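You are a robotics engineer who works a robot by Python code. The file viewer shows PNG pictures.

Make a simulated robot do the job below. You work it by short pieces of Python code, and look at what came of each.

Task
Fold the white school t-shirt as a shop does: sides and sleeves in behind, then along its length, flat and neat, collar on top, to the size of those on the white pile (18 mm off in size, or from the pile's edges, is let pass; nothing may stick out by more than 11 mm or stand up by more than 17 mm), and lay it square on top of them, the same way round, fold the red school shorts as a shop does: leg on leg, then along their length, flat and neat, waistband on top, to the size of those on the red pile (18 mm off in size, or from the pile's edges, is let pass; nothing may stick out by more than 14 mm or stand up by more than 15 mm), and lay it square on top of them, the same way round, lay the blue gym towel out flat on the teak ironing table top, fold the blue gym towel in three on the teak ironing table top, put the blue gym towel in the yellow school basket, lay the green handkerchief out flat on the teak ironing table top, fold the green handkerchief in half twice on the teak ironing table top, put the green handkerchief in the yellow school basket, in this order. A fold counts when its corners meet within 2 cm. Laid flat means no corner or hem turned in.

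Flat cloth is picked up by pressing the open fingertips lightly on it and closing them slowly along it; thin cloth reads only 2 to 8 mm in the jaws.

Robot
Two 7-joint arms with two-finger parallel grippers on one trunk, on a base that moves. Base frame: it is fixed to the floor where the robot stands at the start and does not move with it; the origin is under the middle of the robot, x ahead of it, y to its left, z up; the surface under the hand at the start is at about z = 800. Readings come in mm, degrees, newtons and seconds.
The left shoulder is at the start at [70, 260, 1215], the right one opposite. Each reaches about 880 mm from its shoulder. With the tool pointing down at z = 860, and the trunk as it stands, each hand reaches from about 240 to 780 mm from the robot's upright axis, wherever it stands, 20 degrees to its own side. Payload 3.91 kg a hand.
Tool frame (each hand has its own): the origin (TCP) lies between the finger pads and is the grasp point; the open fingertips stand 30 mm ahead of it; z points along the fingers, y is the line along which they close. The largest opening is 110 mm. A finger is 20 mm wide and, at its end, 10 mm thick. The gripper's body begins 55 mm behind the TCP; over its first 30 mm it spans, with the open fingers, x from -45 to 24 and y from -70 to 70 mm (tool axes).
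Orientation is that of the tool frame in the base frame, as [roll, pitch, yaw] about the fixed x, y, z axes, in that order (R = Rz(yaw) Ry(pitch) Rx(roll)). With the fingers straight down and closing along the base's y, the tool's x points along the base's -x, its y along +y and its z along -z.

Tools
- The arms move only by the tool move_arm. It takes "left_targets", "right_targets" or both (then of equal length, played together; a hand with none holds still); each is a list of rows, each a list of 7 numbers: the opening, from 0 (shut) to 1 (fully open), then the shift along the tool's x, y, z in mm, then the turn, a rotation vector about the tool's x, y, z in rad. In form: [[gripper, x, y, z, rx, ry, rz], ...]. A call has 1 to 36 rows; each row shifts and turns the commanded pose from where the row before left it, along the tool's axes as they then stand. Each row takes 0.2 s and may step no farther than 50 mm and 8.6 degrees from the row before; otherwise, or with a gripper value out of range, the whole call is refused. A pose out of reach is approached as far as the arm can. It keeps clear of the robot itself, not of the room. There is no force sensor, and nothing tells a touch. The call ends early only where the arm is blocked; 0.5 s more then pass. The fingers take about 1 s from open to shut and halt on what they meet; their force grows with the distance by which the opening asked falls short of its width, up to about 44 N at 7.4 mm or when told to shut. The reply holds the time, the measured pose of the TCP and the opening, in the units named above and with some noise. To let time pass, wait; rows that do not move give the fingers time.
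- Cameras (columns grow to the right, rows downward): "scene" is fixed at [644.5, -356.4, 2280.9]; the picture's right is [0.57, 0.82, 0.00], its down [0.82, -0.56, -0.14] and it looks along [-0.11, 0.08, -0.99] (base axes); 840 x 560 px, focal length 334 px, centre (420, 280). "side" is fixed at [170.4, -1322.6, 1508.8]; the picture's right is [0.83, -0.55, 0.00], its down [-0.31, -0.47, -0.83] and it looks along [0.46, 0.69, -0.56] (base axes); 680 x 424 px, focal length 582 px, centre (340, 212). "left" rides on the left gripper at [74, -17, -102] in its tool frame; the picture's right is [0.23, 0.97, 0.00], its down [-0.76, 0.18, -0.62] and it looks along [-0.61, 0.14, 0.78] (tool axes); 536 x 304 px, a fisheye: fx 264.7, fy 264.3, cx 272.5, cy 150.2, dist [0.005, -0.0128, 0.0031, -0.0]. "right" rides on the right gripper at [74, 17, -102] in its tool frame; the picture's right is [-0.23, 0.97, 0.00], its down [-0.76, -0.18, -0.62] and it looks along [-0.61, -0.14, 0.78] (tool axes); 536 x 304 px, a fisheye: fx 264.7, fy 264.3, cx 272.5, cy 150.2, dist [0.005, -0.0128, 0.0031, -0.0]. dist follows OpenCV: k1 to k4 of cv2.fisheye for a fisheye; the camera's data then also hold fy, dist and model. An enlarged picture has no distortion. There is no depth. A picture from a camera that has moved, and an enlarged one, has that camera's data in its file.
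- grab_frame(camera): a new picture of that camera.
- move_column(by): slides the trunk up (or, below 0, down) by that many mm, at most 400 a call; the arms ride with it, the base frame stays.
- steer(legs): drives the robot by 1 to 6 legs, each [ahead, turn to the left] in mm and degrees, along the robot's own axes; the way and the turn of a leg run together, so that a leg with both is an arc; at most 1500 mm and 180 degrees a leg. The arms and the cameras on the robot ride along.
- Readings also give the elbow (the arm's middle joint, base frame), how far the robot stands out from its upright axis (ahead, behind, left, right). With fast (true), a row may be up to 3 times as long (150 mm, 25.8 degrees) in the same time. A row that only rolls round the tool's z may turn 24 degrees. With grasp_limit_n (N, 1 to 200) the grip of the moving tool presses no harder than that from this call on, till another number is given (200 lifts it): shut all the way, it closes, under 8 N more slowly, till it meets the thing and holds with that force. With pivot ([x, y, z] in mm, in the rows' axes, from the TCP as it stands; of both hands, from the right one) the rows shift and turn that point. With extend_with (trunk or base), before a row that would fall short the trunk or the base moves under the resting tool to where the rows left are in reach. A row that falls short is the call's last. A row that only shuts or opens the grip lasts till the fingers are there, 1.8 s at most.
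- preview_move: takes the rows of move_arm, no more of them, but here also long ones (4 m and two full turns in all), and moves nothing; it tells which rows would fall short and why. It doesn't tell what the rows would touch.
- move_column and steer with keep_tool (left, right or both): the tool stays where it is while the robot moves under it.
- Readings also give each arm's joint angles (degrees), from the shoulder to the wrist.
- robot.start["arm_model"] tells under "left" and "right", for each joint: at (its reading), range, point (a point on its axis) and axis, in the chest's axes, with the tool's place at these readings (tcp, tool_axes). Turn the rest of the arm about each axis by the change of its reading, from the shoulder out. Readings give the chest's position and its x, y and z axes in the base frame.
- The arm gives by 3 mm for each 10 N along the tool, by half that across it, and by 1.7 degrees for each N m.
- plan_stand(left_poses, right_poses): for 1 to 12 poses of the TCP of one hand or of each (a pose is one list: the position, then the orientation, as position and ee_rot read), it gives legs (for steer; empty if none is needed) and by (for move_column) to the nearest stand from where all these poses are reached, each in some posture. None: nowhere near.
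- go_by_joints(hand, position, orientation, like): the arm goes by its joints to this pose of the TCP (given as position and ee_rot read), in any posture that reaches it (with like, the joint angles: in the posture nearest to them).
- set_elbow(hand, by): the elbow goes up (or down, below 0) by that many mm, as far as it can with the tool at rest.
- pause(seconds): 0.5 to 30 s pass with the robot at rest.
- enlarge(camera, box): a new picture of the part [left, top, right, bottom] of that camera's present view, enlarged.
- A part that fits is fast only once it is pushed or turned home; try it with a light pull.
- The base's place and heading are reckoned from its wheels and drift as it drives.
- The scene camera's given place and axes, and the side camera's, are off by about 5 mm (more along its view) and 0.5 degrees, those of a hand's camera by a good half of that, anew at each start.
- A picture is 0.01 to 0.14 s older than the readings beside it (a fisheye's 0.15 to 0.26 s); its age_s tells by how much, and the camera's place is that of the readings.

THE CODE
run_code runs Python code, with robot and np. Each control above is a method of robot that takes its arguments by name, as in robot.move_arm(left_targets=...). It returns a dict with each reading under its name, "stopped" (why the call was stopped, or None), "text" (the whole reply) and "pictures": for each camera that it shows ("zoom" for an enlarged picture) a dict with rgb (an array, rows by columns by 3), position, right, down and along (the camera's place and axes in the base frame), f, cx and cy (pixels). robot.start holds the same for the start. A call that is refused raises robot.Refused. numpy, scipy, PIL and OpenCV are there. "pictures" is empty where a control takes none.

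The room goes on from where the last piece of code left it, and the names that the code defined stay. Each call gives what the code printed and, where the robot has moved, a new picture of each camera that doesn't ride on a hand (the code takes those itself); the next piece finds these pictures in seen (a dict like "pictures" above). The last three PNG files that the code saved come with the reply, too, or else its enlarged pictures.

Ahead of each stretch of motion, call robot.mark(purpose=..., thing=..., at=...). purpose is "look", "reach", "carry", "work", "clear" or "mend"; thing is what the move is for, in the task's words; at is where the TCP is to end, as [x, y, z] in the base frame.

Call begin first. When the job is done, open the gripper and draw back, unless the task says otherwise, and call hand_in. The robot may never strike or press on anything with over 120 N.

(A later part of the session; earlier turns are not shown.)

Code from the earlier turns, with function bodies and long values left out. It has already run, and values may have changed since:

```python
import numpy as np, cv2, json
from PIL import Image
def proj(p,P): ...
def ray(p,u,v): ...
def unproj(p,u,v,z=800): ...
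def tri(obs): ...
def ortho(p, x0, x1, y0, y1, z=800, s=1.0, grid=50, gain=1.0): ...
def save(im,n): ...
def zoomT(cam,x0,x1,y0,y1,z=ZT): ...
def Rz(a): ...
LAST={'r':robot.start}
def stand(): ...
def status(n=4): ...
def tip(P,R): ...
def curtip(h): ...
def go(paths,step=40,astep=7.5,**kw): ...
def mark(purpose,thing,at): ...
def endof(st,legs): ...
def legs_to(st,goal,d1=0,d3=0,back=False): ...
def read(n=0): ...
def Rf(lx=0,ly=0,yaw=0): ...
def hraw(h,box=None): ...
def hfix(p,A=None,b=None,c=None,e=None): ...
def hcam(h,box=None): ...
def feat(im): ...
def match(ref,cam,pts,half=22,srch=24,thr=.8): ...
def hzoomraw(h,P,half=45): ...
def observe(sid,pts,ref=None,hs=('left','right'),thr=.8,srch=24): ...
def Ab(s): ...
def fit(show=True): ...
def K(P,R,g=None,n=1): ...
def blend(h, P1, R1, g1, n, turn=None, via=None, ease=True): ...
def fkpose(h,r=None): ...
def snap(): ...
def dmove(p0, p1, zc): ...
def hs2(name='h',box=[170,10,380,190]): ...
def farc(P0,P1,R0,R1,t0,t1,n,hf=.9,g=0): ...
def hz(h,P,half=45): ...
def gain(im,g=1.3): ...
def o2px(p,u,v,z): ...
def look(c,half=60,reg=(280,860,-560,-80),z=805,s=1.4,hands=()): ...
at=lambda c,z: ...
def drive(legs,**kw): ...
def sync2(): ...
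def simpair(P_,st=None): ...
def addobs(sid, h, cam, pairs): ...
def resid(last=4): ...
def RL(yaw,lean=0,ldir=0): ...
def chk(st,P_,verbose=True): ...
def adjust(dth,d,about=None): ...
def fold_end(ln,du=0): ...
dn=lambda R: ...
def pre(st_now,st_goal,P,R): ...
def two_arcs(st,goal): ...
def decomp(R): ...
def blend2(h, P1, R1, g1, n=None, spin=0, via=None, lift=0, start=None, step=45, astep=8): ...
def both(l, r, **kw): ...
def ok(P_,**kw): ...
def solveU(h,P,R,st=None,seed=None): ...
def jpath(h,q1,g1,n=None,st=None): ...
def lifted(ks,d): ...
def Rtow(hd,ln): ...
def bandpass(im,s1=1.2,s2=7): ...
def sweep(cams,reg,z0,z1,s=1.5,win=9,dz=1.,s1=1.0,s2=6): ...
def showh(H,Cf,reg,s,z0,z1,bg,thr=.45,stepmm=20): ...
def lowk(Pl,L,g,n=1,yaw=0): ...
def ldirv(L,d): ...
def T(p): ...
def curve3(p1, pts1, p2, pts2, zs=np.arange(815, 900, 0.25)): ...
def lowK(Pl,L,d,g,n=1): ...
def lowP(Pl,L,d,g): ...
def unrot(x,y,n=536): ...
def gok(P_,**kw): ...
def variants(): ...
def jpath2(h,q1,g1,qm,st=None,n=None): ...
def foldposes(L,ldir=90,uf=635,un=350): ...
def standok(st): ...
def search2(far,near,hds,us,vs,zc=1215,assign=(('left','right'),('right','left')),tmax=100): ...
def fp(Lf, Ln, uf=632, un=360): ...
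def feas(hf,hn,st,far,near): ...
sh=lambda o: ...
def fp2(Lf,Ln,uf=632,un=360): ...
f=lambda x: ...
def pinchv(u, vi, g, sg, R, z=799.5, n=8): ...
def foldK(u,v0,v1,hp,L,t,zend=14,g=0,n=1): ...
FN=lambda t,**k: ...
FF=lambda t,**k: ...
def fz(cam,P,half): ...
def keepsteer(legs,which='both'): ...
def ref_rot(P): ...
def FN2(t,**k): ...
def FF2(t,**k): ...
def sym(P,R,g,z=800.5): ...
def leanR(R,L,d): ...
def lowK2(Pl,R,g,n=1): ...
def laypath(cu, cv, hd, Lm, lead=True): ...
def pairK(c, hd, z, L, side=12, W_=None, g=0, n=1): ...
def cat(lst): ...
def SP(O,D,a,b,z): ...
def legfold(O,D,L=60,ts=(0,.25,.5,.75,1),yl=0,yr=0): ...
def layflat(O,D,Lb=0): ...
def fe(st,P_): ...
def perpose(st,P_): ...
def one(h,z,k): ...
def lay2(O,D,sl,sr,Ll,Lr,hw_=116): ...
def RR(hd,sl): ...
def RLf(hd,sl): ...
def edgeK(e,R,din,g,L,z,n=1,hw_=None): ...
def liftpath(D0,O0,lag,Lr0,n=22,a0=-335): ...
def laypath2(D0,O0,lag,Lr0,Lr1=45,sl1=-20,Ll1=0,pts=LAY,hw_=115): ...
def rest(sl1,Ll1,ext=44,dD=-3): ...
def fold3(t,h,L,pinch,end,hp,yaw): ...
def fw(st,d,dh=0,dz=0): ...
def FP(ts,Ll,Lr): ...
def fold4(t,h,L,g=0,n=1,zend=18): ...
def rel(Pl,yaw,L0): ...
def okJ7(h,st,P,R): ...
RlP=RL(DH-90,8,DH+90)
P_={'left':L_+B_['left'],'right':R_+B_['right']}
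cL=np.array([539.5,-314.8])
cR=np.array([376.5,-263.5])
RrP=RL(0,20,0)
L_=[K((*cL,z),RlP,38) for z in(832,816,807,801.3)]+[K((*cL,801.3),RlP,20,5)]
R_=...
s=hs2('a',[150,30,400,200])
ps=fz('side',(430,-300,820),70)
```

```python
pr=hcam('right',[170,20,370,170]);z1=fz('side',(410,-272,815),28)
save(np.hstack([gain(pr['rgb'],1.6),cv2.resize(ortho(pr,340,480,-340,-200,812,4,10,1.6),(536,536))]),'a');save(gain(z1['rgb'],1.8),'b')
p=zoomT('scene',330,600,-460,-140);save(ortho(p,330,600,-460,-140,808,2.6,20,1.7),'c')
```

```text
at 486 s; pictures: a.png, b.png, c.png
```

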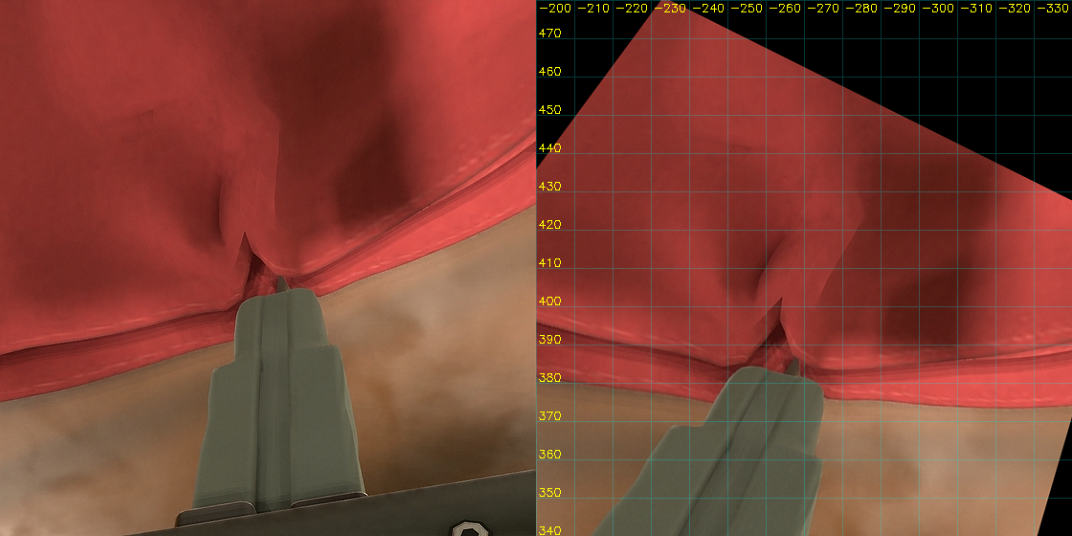

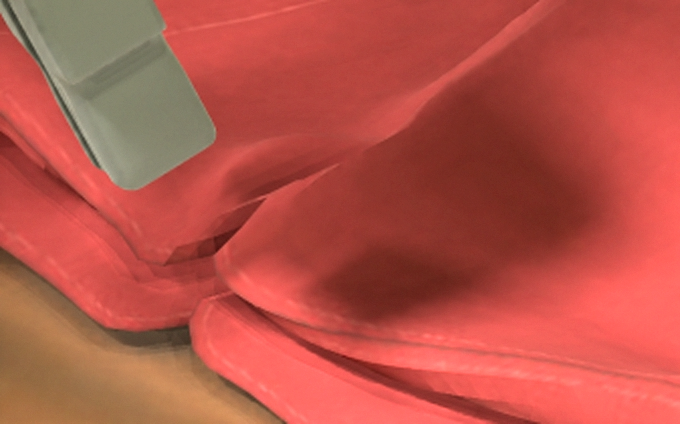

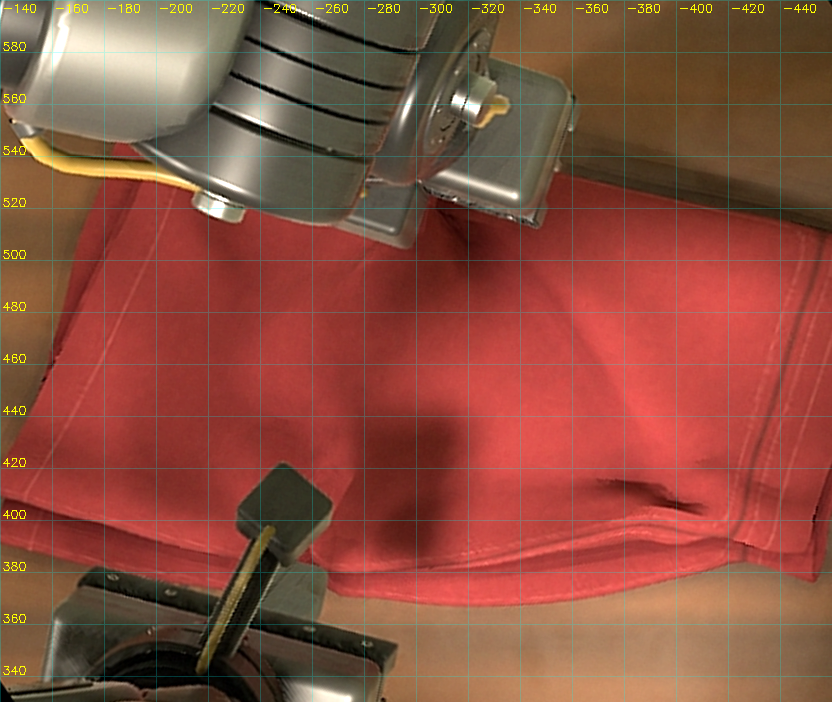

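```python
for nm,a,b in(('top V tip',(245,232),(268,196)),('top V tip b',(245,232),(330,168)),('lower V tip',(281,275),(232,292)),('lower V b',(281,275),(222,275)),('top waist-side corner',(285,277),(217,262))):
    X,e=tri([(pr,*a),(z1,*b)]);print(nm,X.round(1),np.round(e,1))
# silhouette of the ridge in the side picture, cut with the vertical plane through the ridge line
A_=np.array([403,-264.]);B_=np.array([540,-315.]);nn=np.array([*(Rz(90)[:2,:2]@(B_-A_)),0]);nn/=np.linalg.norm(nn)
for px in((232,245),(265,198),(330,168),(410,125),(480,70),(560,5)):
    d=ray(z1,*px);t=(np.array([*A_,0])-z1['position'])@nn/(d@nn);print(px,(z1['position']+t*d).round(1))
print(proj(z1,[[376,-263,801],[403,-264,801],[403,-264,815],[420,-271,825]]).round())
```

```text
top V tip [ 400.9 -264.1  821.6] [2.5 2.5]
top V tip b [ 405.8 -268.7  827.1] [3.2 3.2]
lower V tip [ 385.2 -267.1  808.6] [1.3 1.3]
lower V b [ 385.  -266.9  812.4] [2.3 2.3]
top waist-side corner [ 384.2 -268.   816. ] [2.6 2.6]
(232, 245) [ 390.9 -259.5  813.8]
(265, 198) [ 398.4 -262.3  821.7]
(330, 168) [ 410.9 -266.9  824.1]
(410, 125) [ 426.6 -272.8  828.4]
(480, 70) [ 441.  -278.2  835.9]
(560, 5) [ 457.7 -284.4  844.9]
[[194. 340.]
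 [309. 283.]
 [296. 221.]
 [380. 151.]]
at 486 s; pictures: none, as the robot has not moved
```

```python
cR=np.array([401,-267.]);RrP=RL(-12,9,-12)
mark('mend','red school shorts',(*cR,835))
gok({'right':[K((386,-266,845),RL(-13,13,-13),14),K((396,-266.5,840),RL(-12,10,-12),28),K((*cR,830),RrP,32),K((*cR,816),RrP,32),K((*cR,805.5),RrP,32),K((*cR,805),RrP,16,3)]});status()
pr=hcam('right',[190,75,360,185]);z1=fz('side',(410,-272,815),28);save(gain(pr['rgb'],1.6),'a');save(gain(z1['rgb'],1.8),'b')
```

```text
left tcp [ 542.8 -315.5  874.7] err [-0.7  0.4 -0. ] rerr 0.2 gap 6.2 q [ 100   17 -119   95  -62   16    7] elb [ 600. -110. 1237.]
right tcp [ 394.5 -264.8  836.6] err [-1.9  1.3  2. ] rerr 0.1 gap 14.4 q [  93  -18 -112  102  -68  -11    6] elb [ 315. -470. 1192.]
t 487.9 stand [  44.  -130.8  -35.9 1187.3]
at 488 s; pictures: scene, side, a.png, b.png
```

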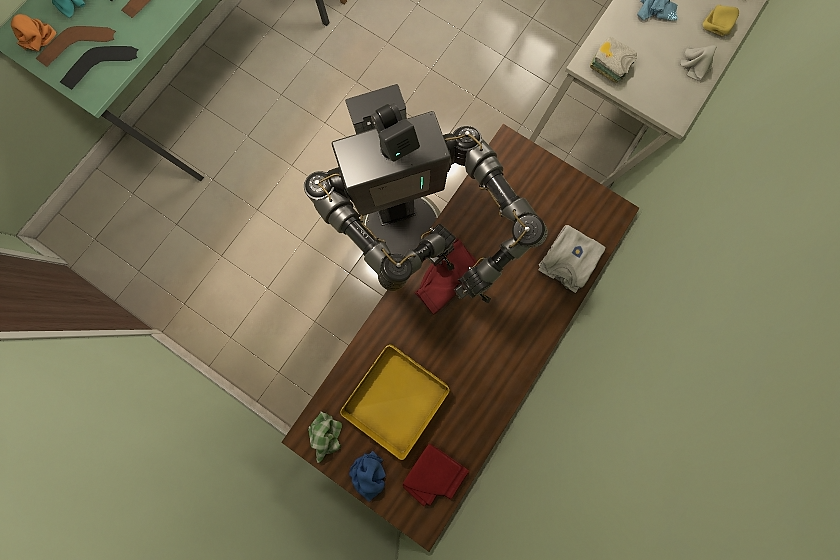

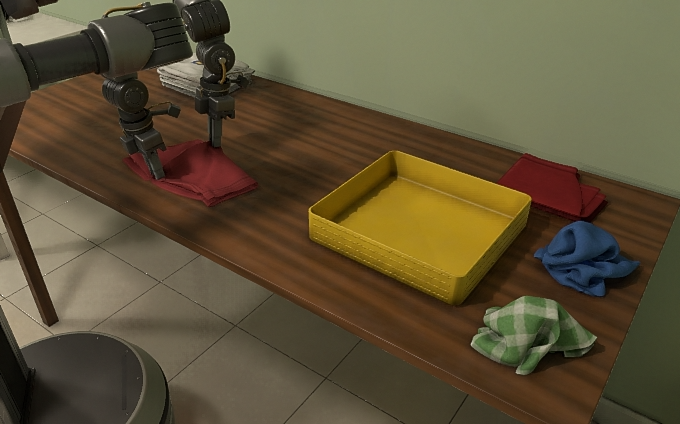

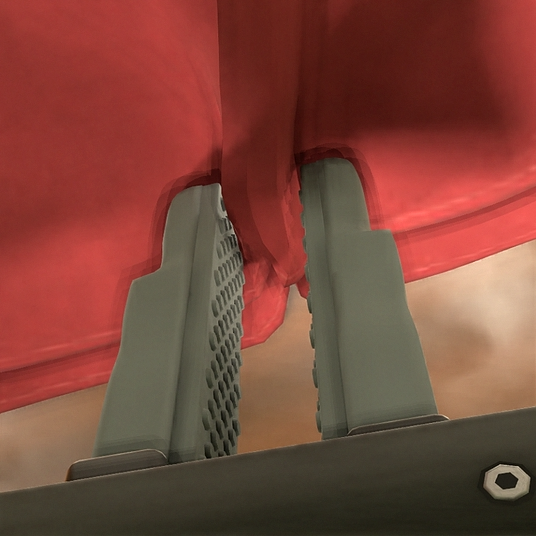

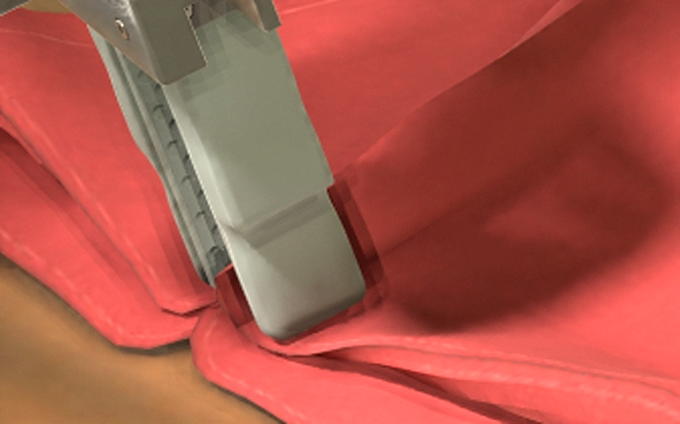

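```python
gok({'right':[K((*cR,803.5),RrP,5,3),K((*cR,804),RrP,0,2)]});status()
mark('carry','red school shorts',(*cR,875))
gok({'right':[K((*cR,814),RrP,0),K((*(cR+[-2,0]),829),RrP,0),K((*(cR+[-4,0]),845),RL(-16,9,-16),0)]});status()
pr=hcam('right',[170,60,380,195]);z1=fz('side',(410,-272,820),45);save(gain(pr['rgb'],1.6),'a');save(gain(z1['rgb'],1.8),'b')
```

```text
left tcp [ 542.6 -315.4  874.8] err [-0.9  0.5  0.1] rerr 0.2 gap 6.1 q [ 100   17 -119   95  -62   16    7] elb [ 600. -110. 1237.]
right tcp [ 395.  -264.   836.3] err [-1.5  2.   2.7] rerr 0.1 gap 6.8 q [  93  -19 -112  102  -68  -11    6] elb [ 319. -468. 1192.]
t 493.9 stand [  43.7 -130.8  -35.9 1187.3]
left tcp [ 543.  -315.4  874.8] err [-0.5  0.6  0.1] rerr 0.2 gap 6.1 q [ 100   17 -119   95  -62   16    7] elb [ 600. -110. 1237.]
right tcp [ 389.  -264.3  873.1] err [-3.5  1.4 -1.5] rerr 0.3 gap 6.3 q [  98  -18 -108  106  -70   -8   14] elb [ 318. -467. 1221.]
t 495.0 stand [  45.5 -129.4  -35.9 1187.9]
at 495 s; pictures: scene, side, a.png, b.png
```

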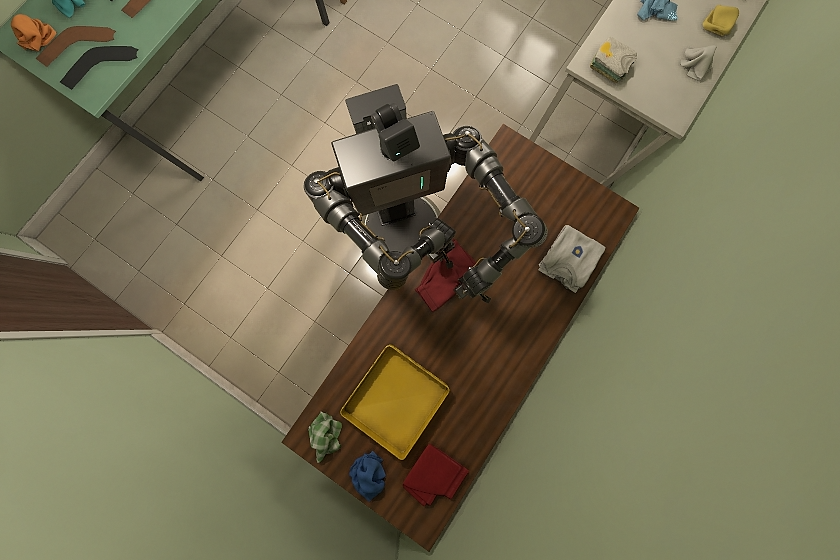

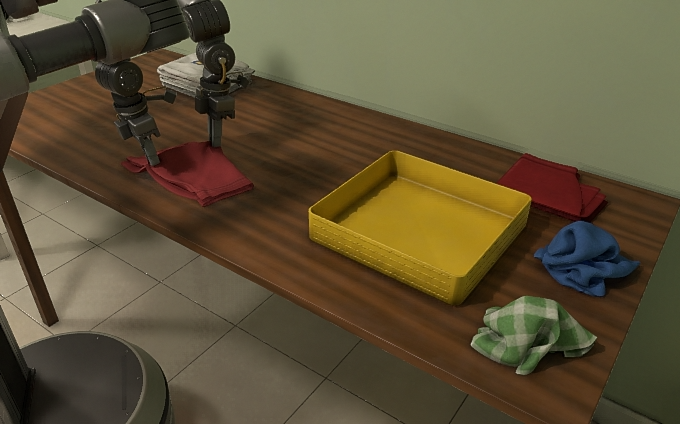

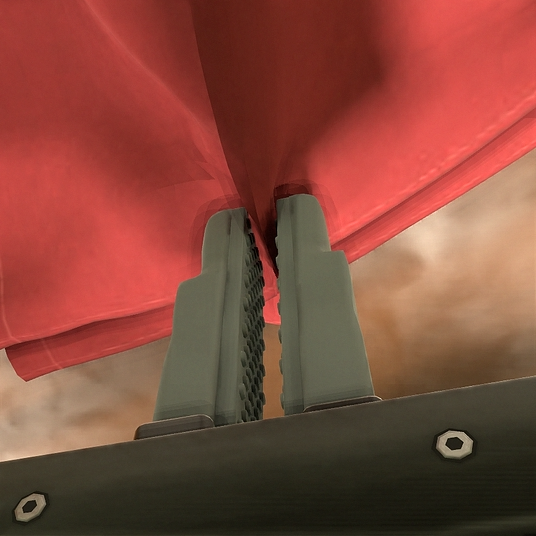

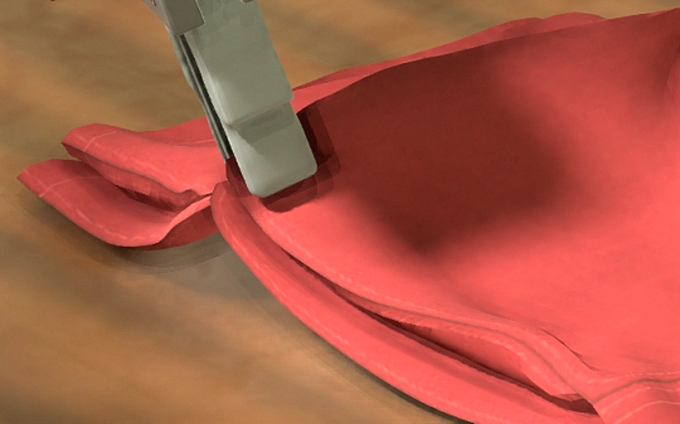

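```python
W=150.
def pairP(c,hd,z,L,g=0,n=1,W_=None,sl=8,sr=9):
    M=Rz(hd);W_=W if W_ is None else W_
    return {'left':K(np.array([*c,z])+M@np.array([0,W_/2,0]),M@leanR(RL(90,sl,-90),L,0),g,n),'right':K(np.array([*c,z])+M@np.array([0,-W_/2,0]),M@leanR(RL(90,sr,90),L,0),g,n)}
LD=cat([pairP((u,-1021),0,z,L) for u,z,L in((800,1095,20),(960,1050,30),(968,1005,32),(880,965,34),(820,900,36),(792,834,40),(760,850,40))])
for s_ in((230,-860,-18,1187),(210,-850,-15,1187),(200,-860,-12,1187),(200,-840,-20,1187),(180,-850,-15,1187),(200,-860,-12,1240)):
    print(s_,perpose(s_,LD),fe(s_,LD),round(np.hypot(s_[0]-322,s_[1]+1227)))
print({k:v for k,v in LAST['r'].items() if 'stand' in k or 'out' in k})
```

```text
(230, -860, -18, 1187) {'left': '3333333', 'right': '3333333'} 38 378
(210, -850, -15, 1187) {'left': '3333333', 'right': '3333333'} 38 393
(200, -860, -12, 1187) {'left': '3333333', 'right': '3333333'} 38 387
(200, -840, -20, 1187) {'left': '3333333', 'right': '3333333'} 38 406
(180, -850, -15, 1187) {'left': '3333333', 'right': '3333333'} 38 403
(200, -860, -12, 1240) {'left': '3333333', 'right': '3333333'} 38 387
{"right joints allow a turn about the tool's z of": [160.0, -190.0], 'stands out': [616.0, 284.0, 418.0, 332.0]}
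at 495 s; pictures: none, as the robot has not moved
```

```python
st=stand();G=(185,-850,-15,st[3])
legs=legs_to(st,G,d1=40,d3=230);print(legs)
s_=np.array(st[:3]);worst=0
for d,a in legs:
    for t in np.linspace(0,1,12):
        e=endof(s_,[[d*t,a*t]]);M=Rz(e[2]);worst=max(worst,max((M@[x,y,0])[0]+e[0] for x in(-52,-200) for y in(-113,113)))
    s_=endof(s_,[[d,a]])
print('column max u',worst,s_)
cl=curtip('left');cr=curtip('right');c0=(cl+cr)[:2]/2;h0=np.degrees(np.arctan2(*(cl-cr)[1::-1]))-90;W=float(np.linalg.norm(cl-cr));print(h0,W)
c1=np.array(st[:2])+Rz(st[2])[:2,:2]@[490,0];h1=st[2]+15
seq=[]
for z,t in((870,0),(900,0),(932,0),(965,.02),(997,.06),(1025,.14),(1050,.23),(1068,.32),(1080,.41),(1088,.5),(1093,.59),(1095,.68),(1095,.76),(1095,.84),(1095,.91),(1095,.97),(1095,1)):
    seq.append(pairP(c0+(c1-c0)*t,h0+(h1-h0)*t,z,14*t))
P_=cat(seq);print(min(simpair(P_)))
mark('carry','red school shorts',(*c1,1125))
gok(P_);status()
s=hs2('a',[130,20,410,220]);save(gain(np.array(Image.open('a.png')),1.5),'a')
ps=fz('side',(*c1,1000),80);save(gain(ps['rgb'],1.7),'b')
```

```text
[[40.0, -54.8], [516.0, 0.0], [230.0, 75.7]]
column max u 178.22225382604694 [ 185.46 -850.01  -15.  ]
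-108.54344059639507 150.30332664315844
38
left tcp [ 463.2 -339.2 1124. ] err [-0.8  0.8  0.2] rerr 0.3 gap 3.2 q [ 130   15 -101  119  -70   17  120] elb [ 530.  -74. 1418.]
right tcp [ 403.8 -487.7 1123.5] err [-3.4  1.1 -0.3] rerr 0.5 gap 4.5 q [ 127   20 -105  110  -63   20 -101] elb [ 129. -637. 1399.]
t 500.1 stand [  45.  -129.8  -35.9 1186.5]
at 501 s; pictures: scene, side, a.png, b.png
```

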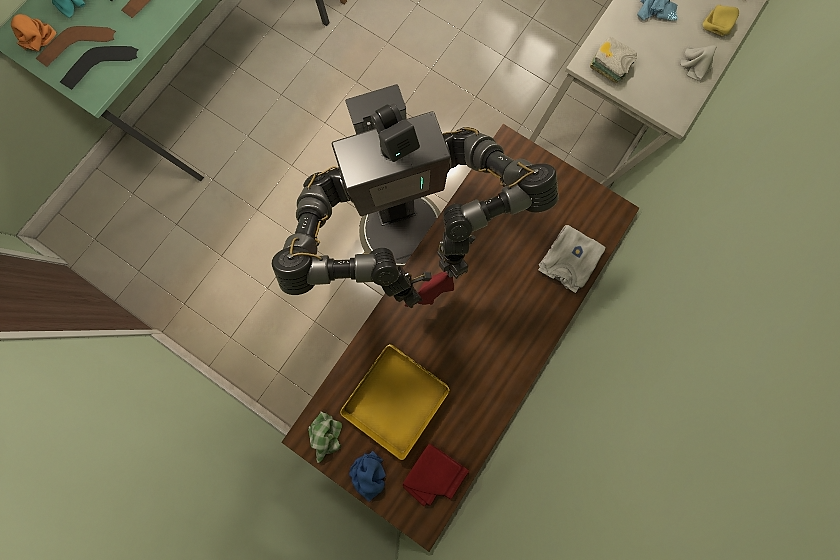

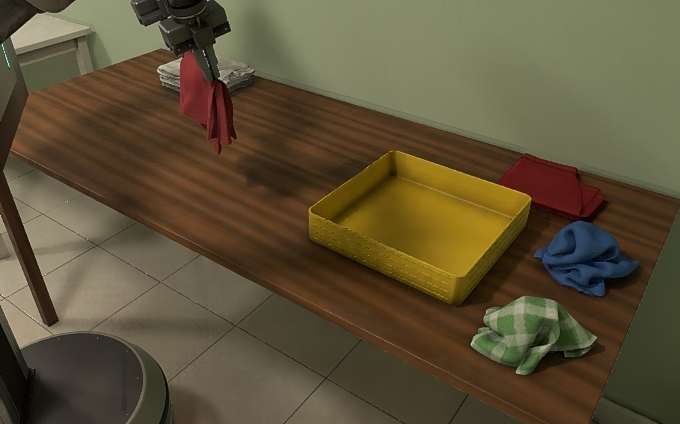

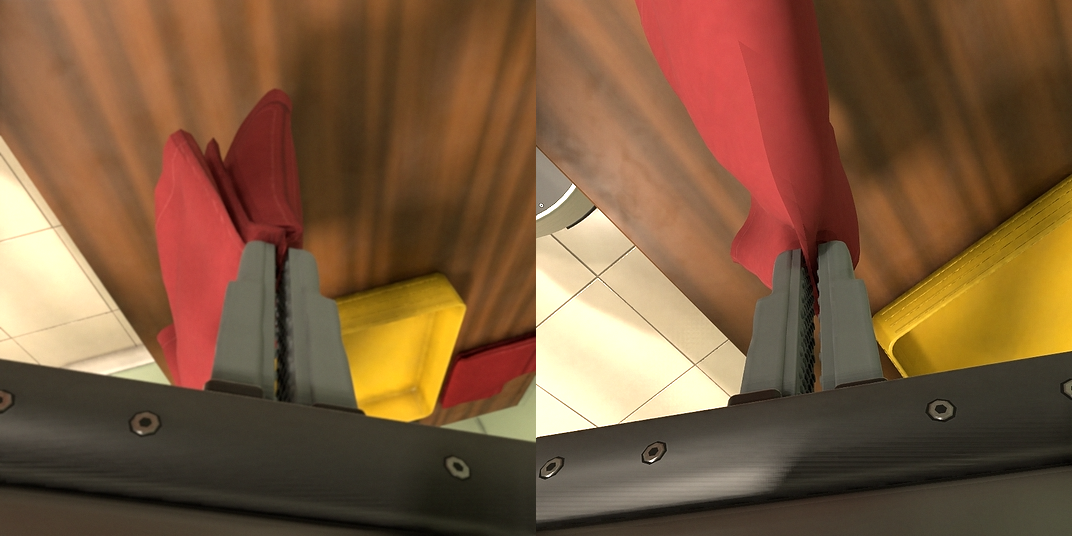

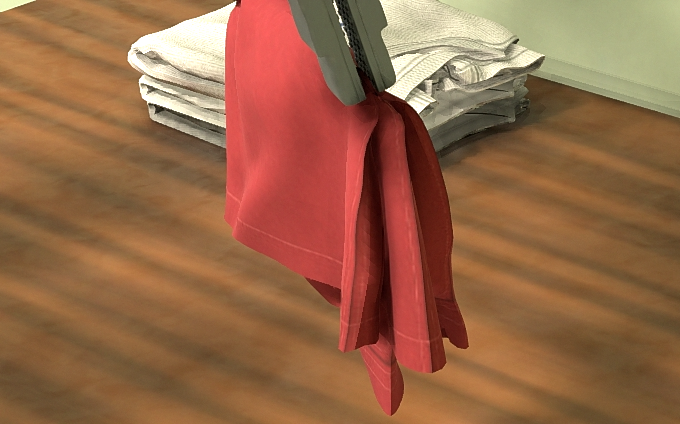

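```python
mark('carry','red school shorts',(660,-980,1125))
drive(legs);status()
cm=(curtip('left')+curtip('right'))/2
s={h:hcam(h) for h in('left','right')};save(np.hstack([gain(s['left']['rgb'],1.3),gain(s['right']['rgb'],1.3)]),'a')
ps=fz('side',cm-[0,0,110],130);save(gain(ps['rgb'],1.6),'b')
refP=zoomT('scene',680,1030,-1200,-860)
reg=(680,1030,-1200,-860);save(np.hstack([ortho(q,*reg,820,1.5,20,1.5) for q in(s['left'],s['right'],refP)]),'c')
```

```text
left tcp [ 665.1 -895.5 1124.7] err [-0.1  0.1 -0.2] rerr 0.0 gap 3.1 q [ 130   15 -101  119  -70   17  120] elb [ 629. -625. 1422.]
right tcp [  665.9 -1053.6  1124.4] err [-0.6  0.6  0. ] rerr 0.0 gap 4.6 q [ 127   20 -104  110  -63   20 -101] elb [  469. -1295.  1400.]
t 510.4 stand [ 200.9 -854.4  -14.4 1186.8]
at 512 s; pictures: scene, side, a.png, b.png, c.png
```

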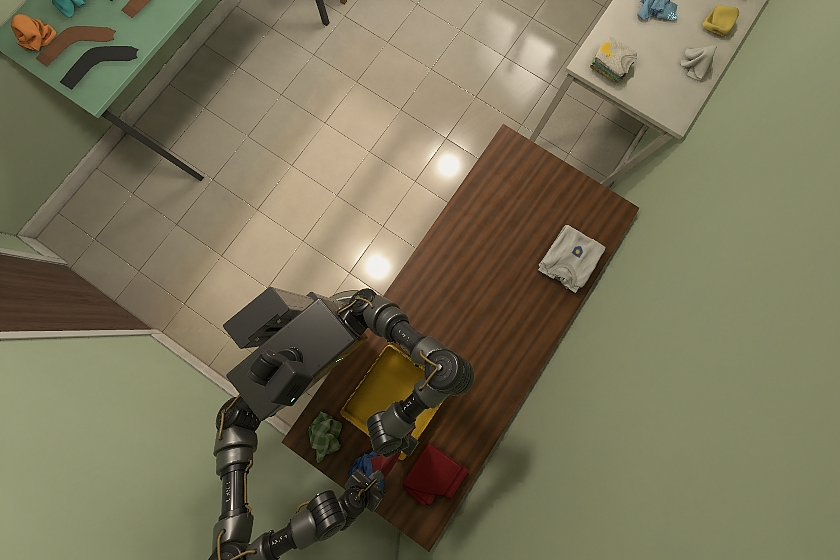

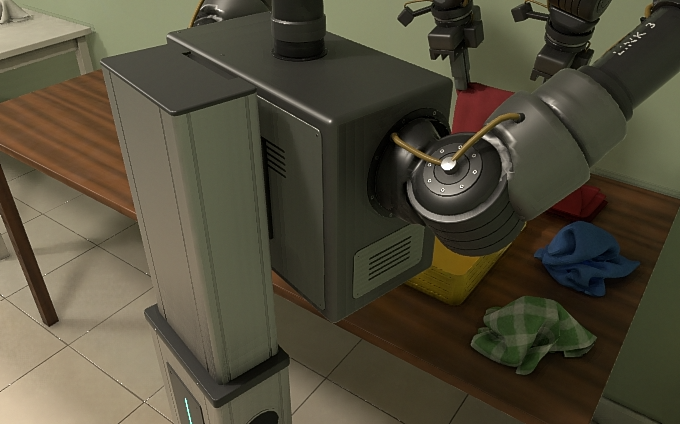

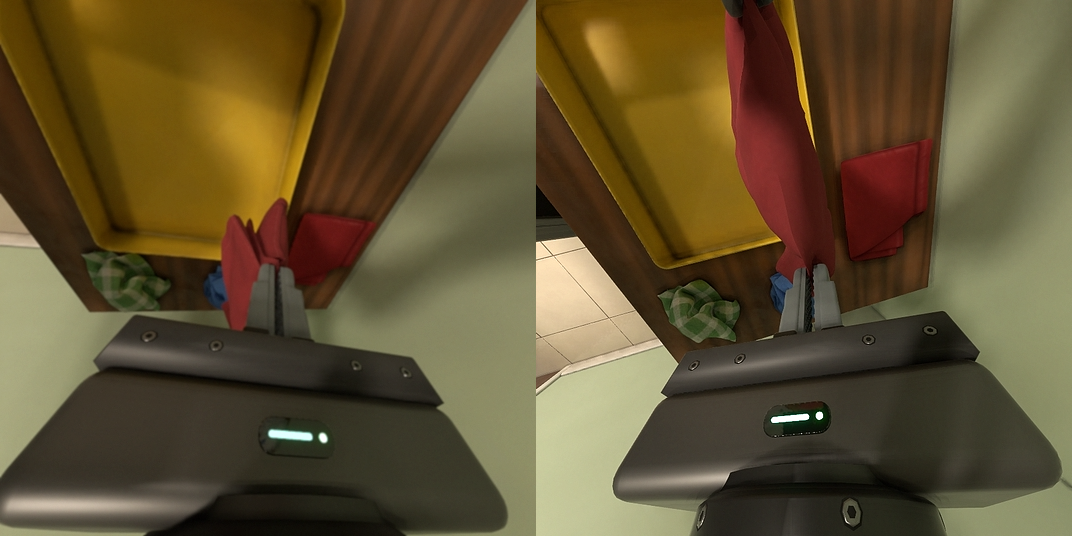

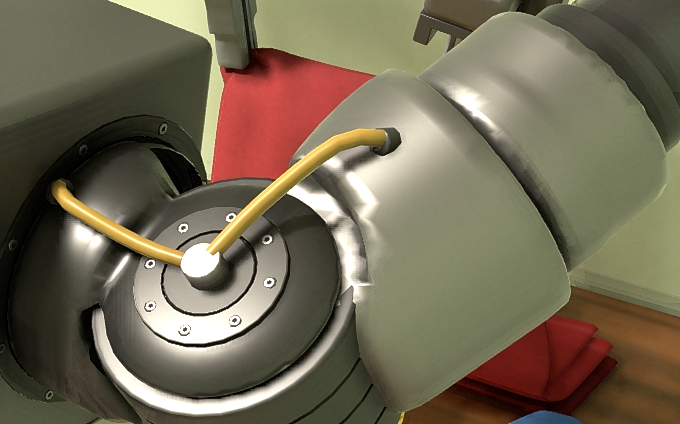

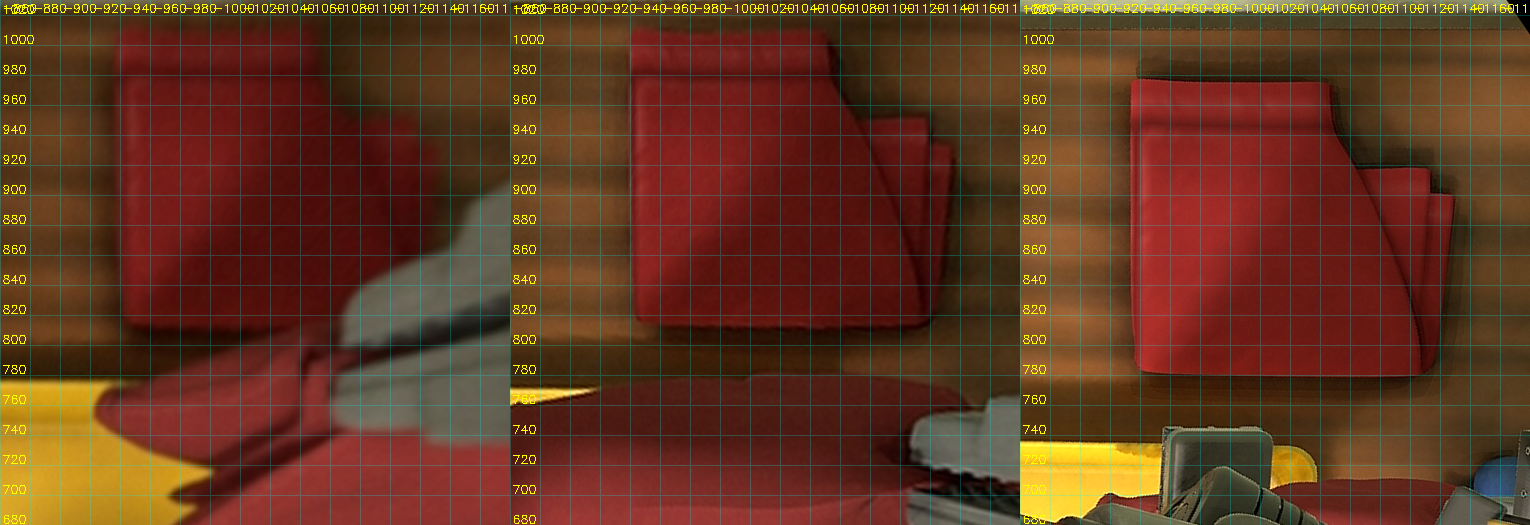

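```python
adjust(0,(-33,5.5));print(np.round(stand()))
cl=curtip('left');cr=curtip('right');c0=(cl+cr)[:2]/2;h0=np.degrees(np.arctan2(*(cl-cr)[1::-1]))-90;print(c0,h0,np.linalg.norm(cl-cr))
VP=-1021;c1=np.array([945,VP]);n=10;seq=[]
for i in range(1,n+1):
    t=i/n;s_=.35*t+.65*t*t*(3-2*t);seq.append(pairP(c0+(c1-c0)*s_,h0*(1-t),1095-65*t**1.5,14+24*t))
P_=cat(seq)
mark('carry','red school shorts',(930,VP,1055))
gok(P_);status()
s={h:hcam(h,[110,0,430,230]) for h in('left','right')};save(np.hstack([gain(s['left']['rgb'],1.5),gain(s['right']['rgb'],1.5)]),'a')
ps=fz('side',(930,-1050,900),75);save(gain(ps['rgb'],1.8),'b')
p=fz('scene',(930,-1030,900),50);save(gain(p['rgb'],1.8),'c')
```

```text
[ 168. -849.  -14. 1187.]
[ 640.04 -969.08] 0.47177574181205273 149.5479288902199
left tcp [ 926.5 -940.3 1055.6] err [-0.2  1.3  2.2] rerr 0.3 gap 3.0 q [ 112    3 -122   65  -54   -2   77] elb [ 645. -706. 1309.]
right tcp [  926.4 -1100.8  1052.8] err [-0.4  0.  -0.5] rerr 0.4 gap 4.5 q [ 106    2 -120   47  -40   15 -138] elb [  531. -1198.  1274.]
t 514.6 stand [ 167.3 -848.8  -14.4 1186.7]
at 515 s; pictures: scene, side, a.png, b.png, c.png
```

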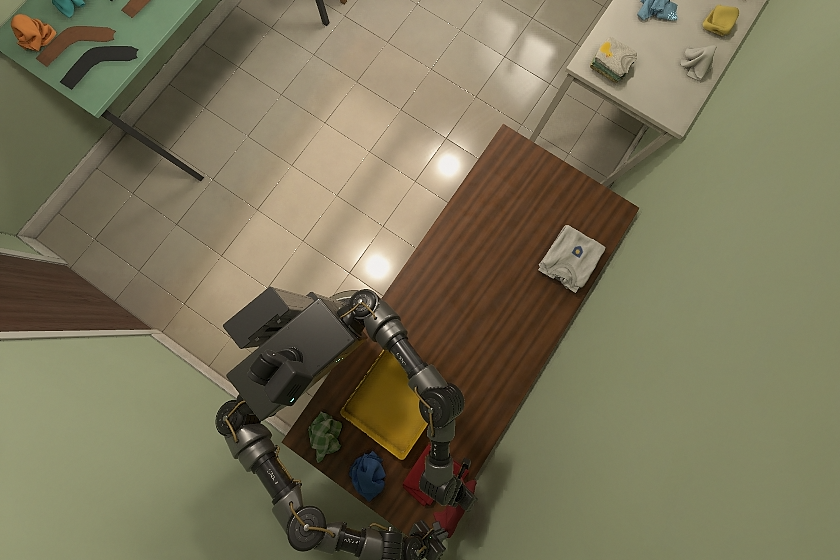

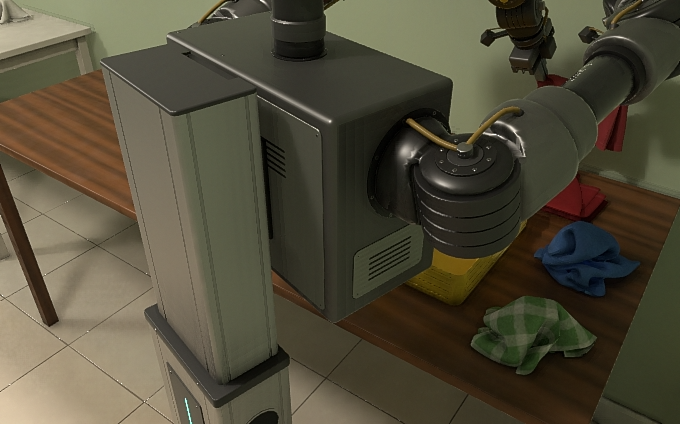

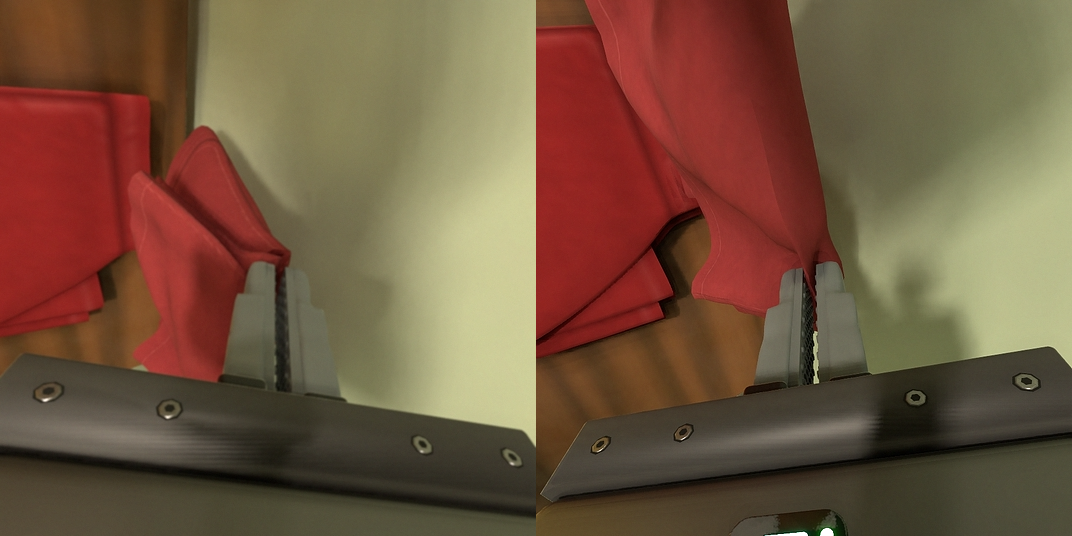

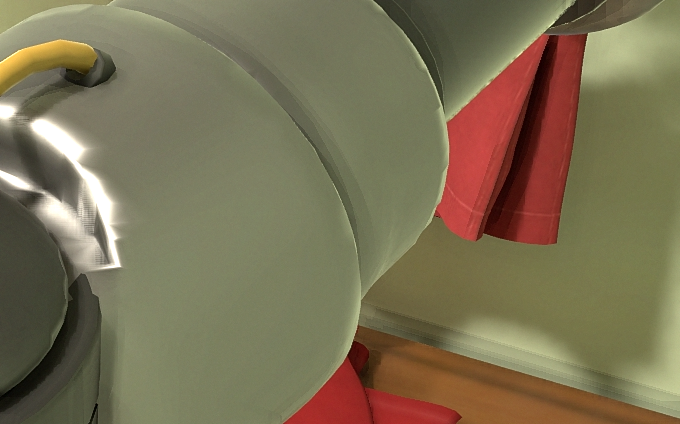

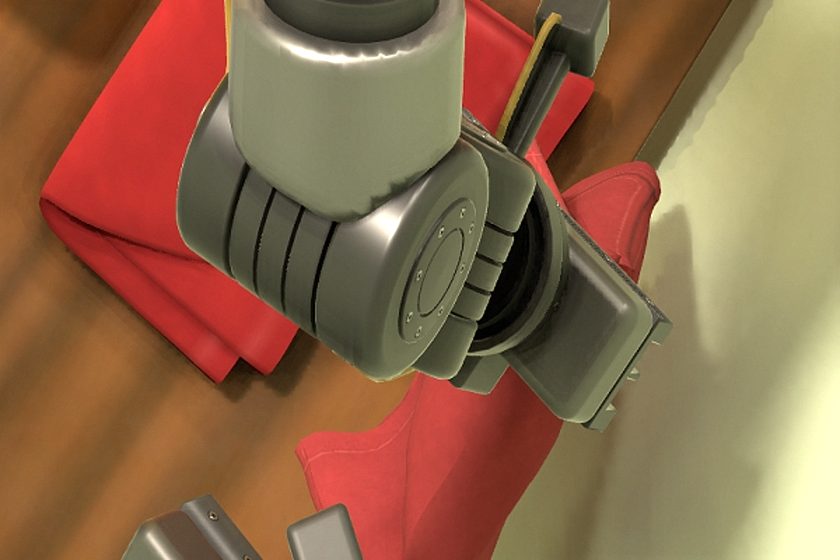

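```python
for nm,o in(('waist hinge corner',[(s['left'],205,127),(p,650,163)]),('inner hem',[(s['left'],137,172),(p,530,148)]),('outer hem upper',[(s['right'],159,293),(p,298,440),(ps,478,240)]),('outer hem upper L',[(s['left'],134,358),(ps,478,240)])):
    X,e=tri(o);print(nm,X.round(1),np.round(e,1))
print(unproj(ps,555,243,915))
```

```text
waist hinge corner [1004.2 -940.5  855.7] [0.5 0.5]
inner hem [ 939.3 -956.5  890.9] [2.4 2.4]
outer hem upper [  917.4 -1114.1   910.4] [0.8 2.1 2.5]
outer hem upper L [  915.2 -1116.5   912.8] [0.1 0.1]
[  929.19 -1147.46   915.  ]
at 515 s; pictures: none, as the robot has not moved
```

```python
VP=-1019.5
pts=[(943,1008,35),(943,985,33),(945,966,32),(942,952,32),(922,946,33),(898,939,34),(874,927,35)]
gok(cat([pairP((u,VP),0,z,L) for u,z,L in pts]));status()
s={h:hcam(h,[110,0,430,230]) for h in('left','right')};save(np.hstack([gain(s['left']['rgb'],1.5),gain(s['right']['rgb'],1.5)]),'a')
ps=fz('side',(900,-1090,860),65);save(gain(ps['rgb'],1.8),'b')
p=fz('scene',(900,-1030,860),50);save(gain(p['rgb'],1.8),'c')
```

```text
left tcp [ 858.1 -938.3  952.3] err [1.1 1.9 1. ] rerr 0.2 gap 3.0 q [ 105    6 -122   81  -54  -15   88] elb [ 661. -693. 1270.]
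right tcp [  855.2 -1097.5   950.3] err [-1.8  1.8 -1. ] rerr 0.2 gap 4.5 q [ 100   12 -118   72  -38   -2 -132] elb [  517. -1260.  1238.]
t 517.3 stand [ 167.1 -848.   -14.4 1185.7]
at 517 s; pictures: scene, side, a.png, b.png, c.png
```

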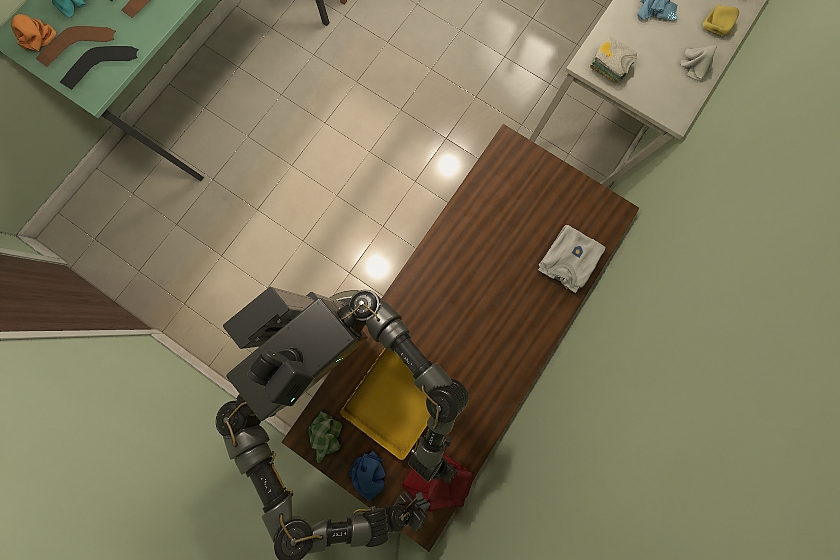

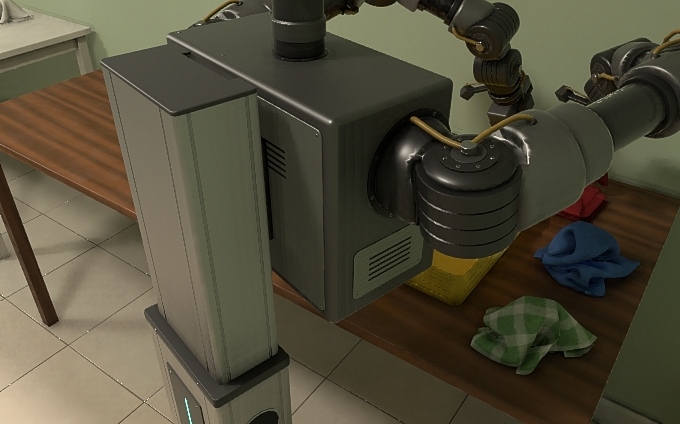

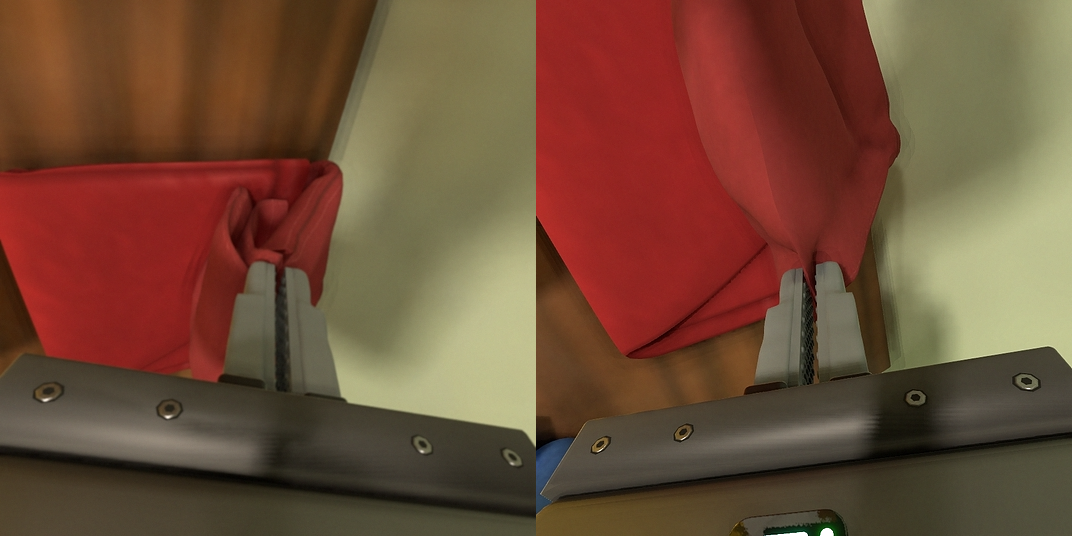

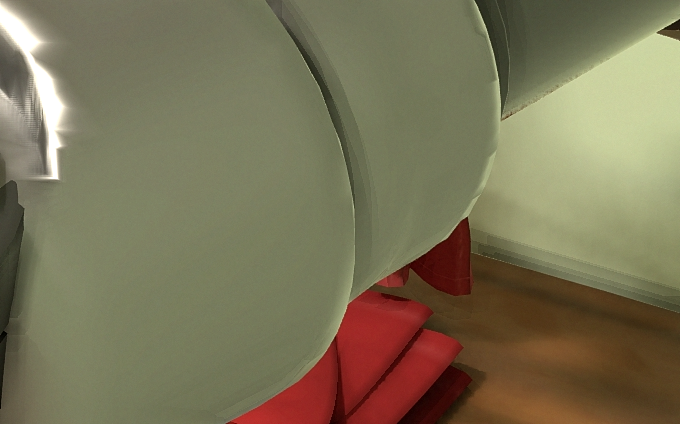

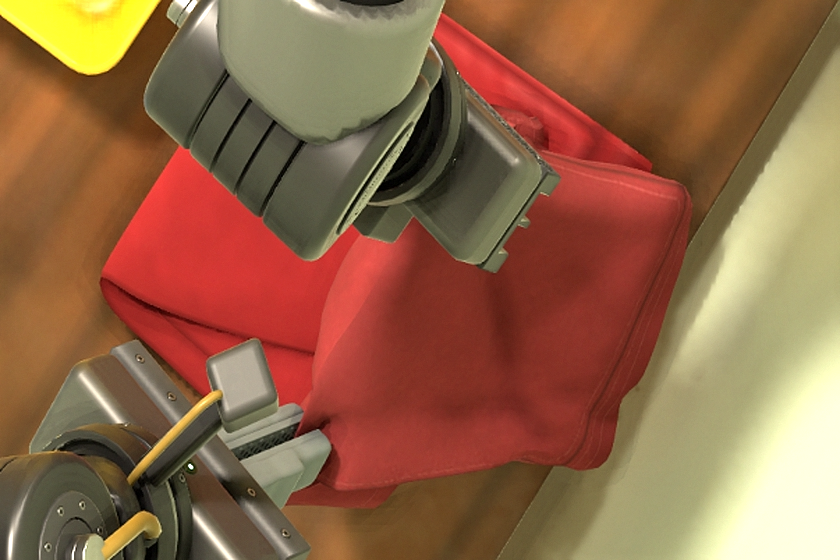

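```python
pts=[(850,914,35),(832,895,35),(819,874,36),(812,856,36),(808,844,36)]
gok(cat([pairP((u,VP),0,z,L) for u,z,L in pts]));status()
s={h:hcam(h,[110,0,430,230]) for h in('left','right')};save(np.hstack([gain(s['left']['rgb'],1.5),gain(s['right']['rgb'],1.5)]),'a')
ps=fz('side',(880,-1090,840),65);save(gain(ps['rgb'],1.8),'b')
p=fz('scene',(890,-1030,840),46);save(gain(p['rgb'],1.8),'c')
```

```text
left tcp [ 791.7 -940.4  868.9] err [ 1.2 -0.2  0.9] rerr 0.2 gap 3.0 q [  98    3 -125   91  -54  -29   99] elb [ 663. -711. 1225.]
right tcp [  789.1 -1099.6   869.9] err [-1.5 -0.2  1.9] rerr 0.5 gap 4.5 q [  94   18 -120   88  -32  -19 -131] elb [  504. -1298.  1198.]
t 518.9 stand [ 165.7 -848.1  -14.4 1184.3]
at 519 s; pictures: scene, side, a.png, b.png, c.png
```

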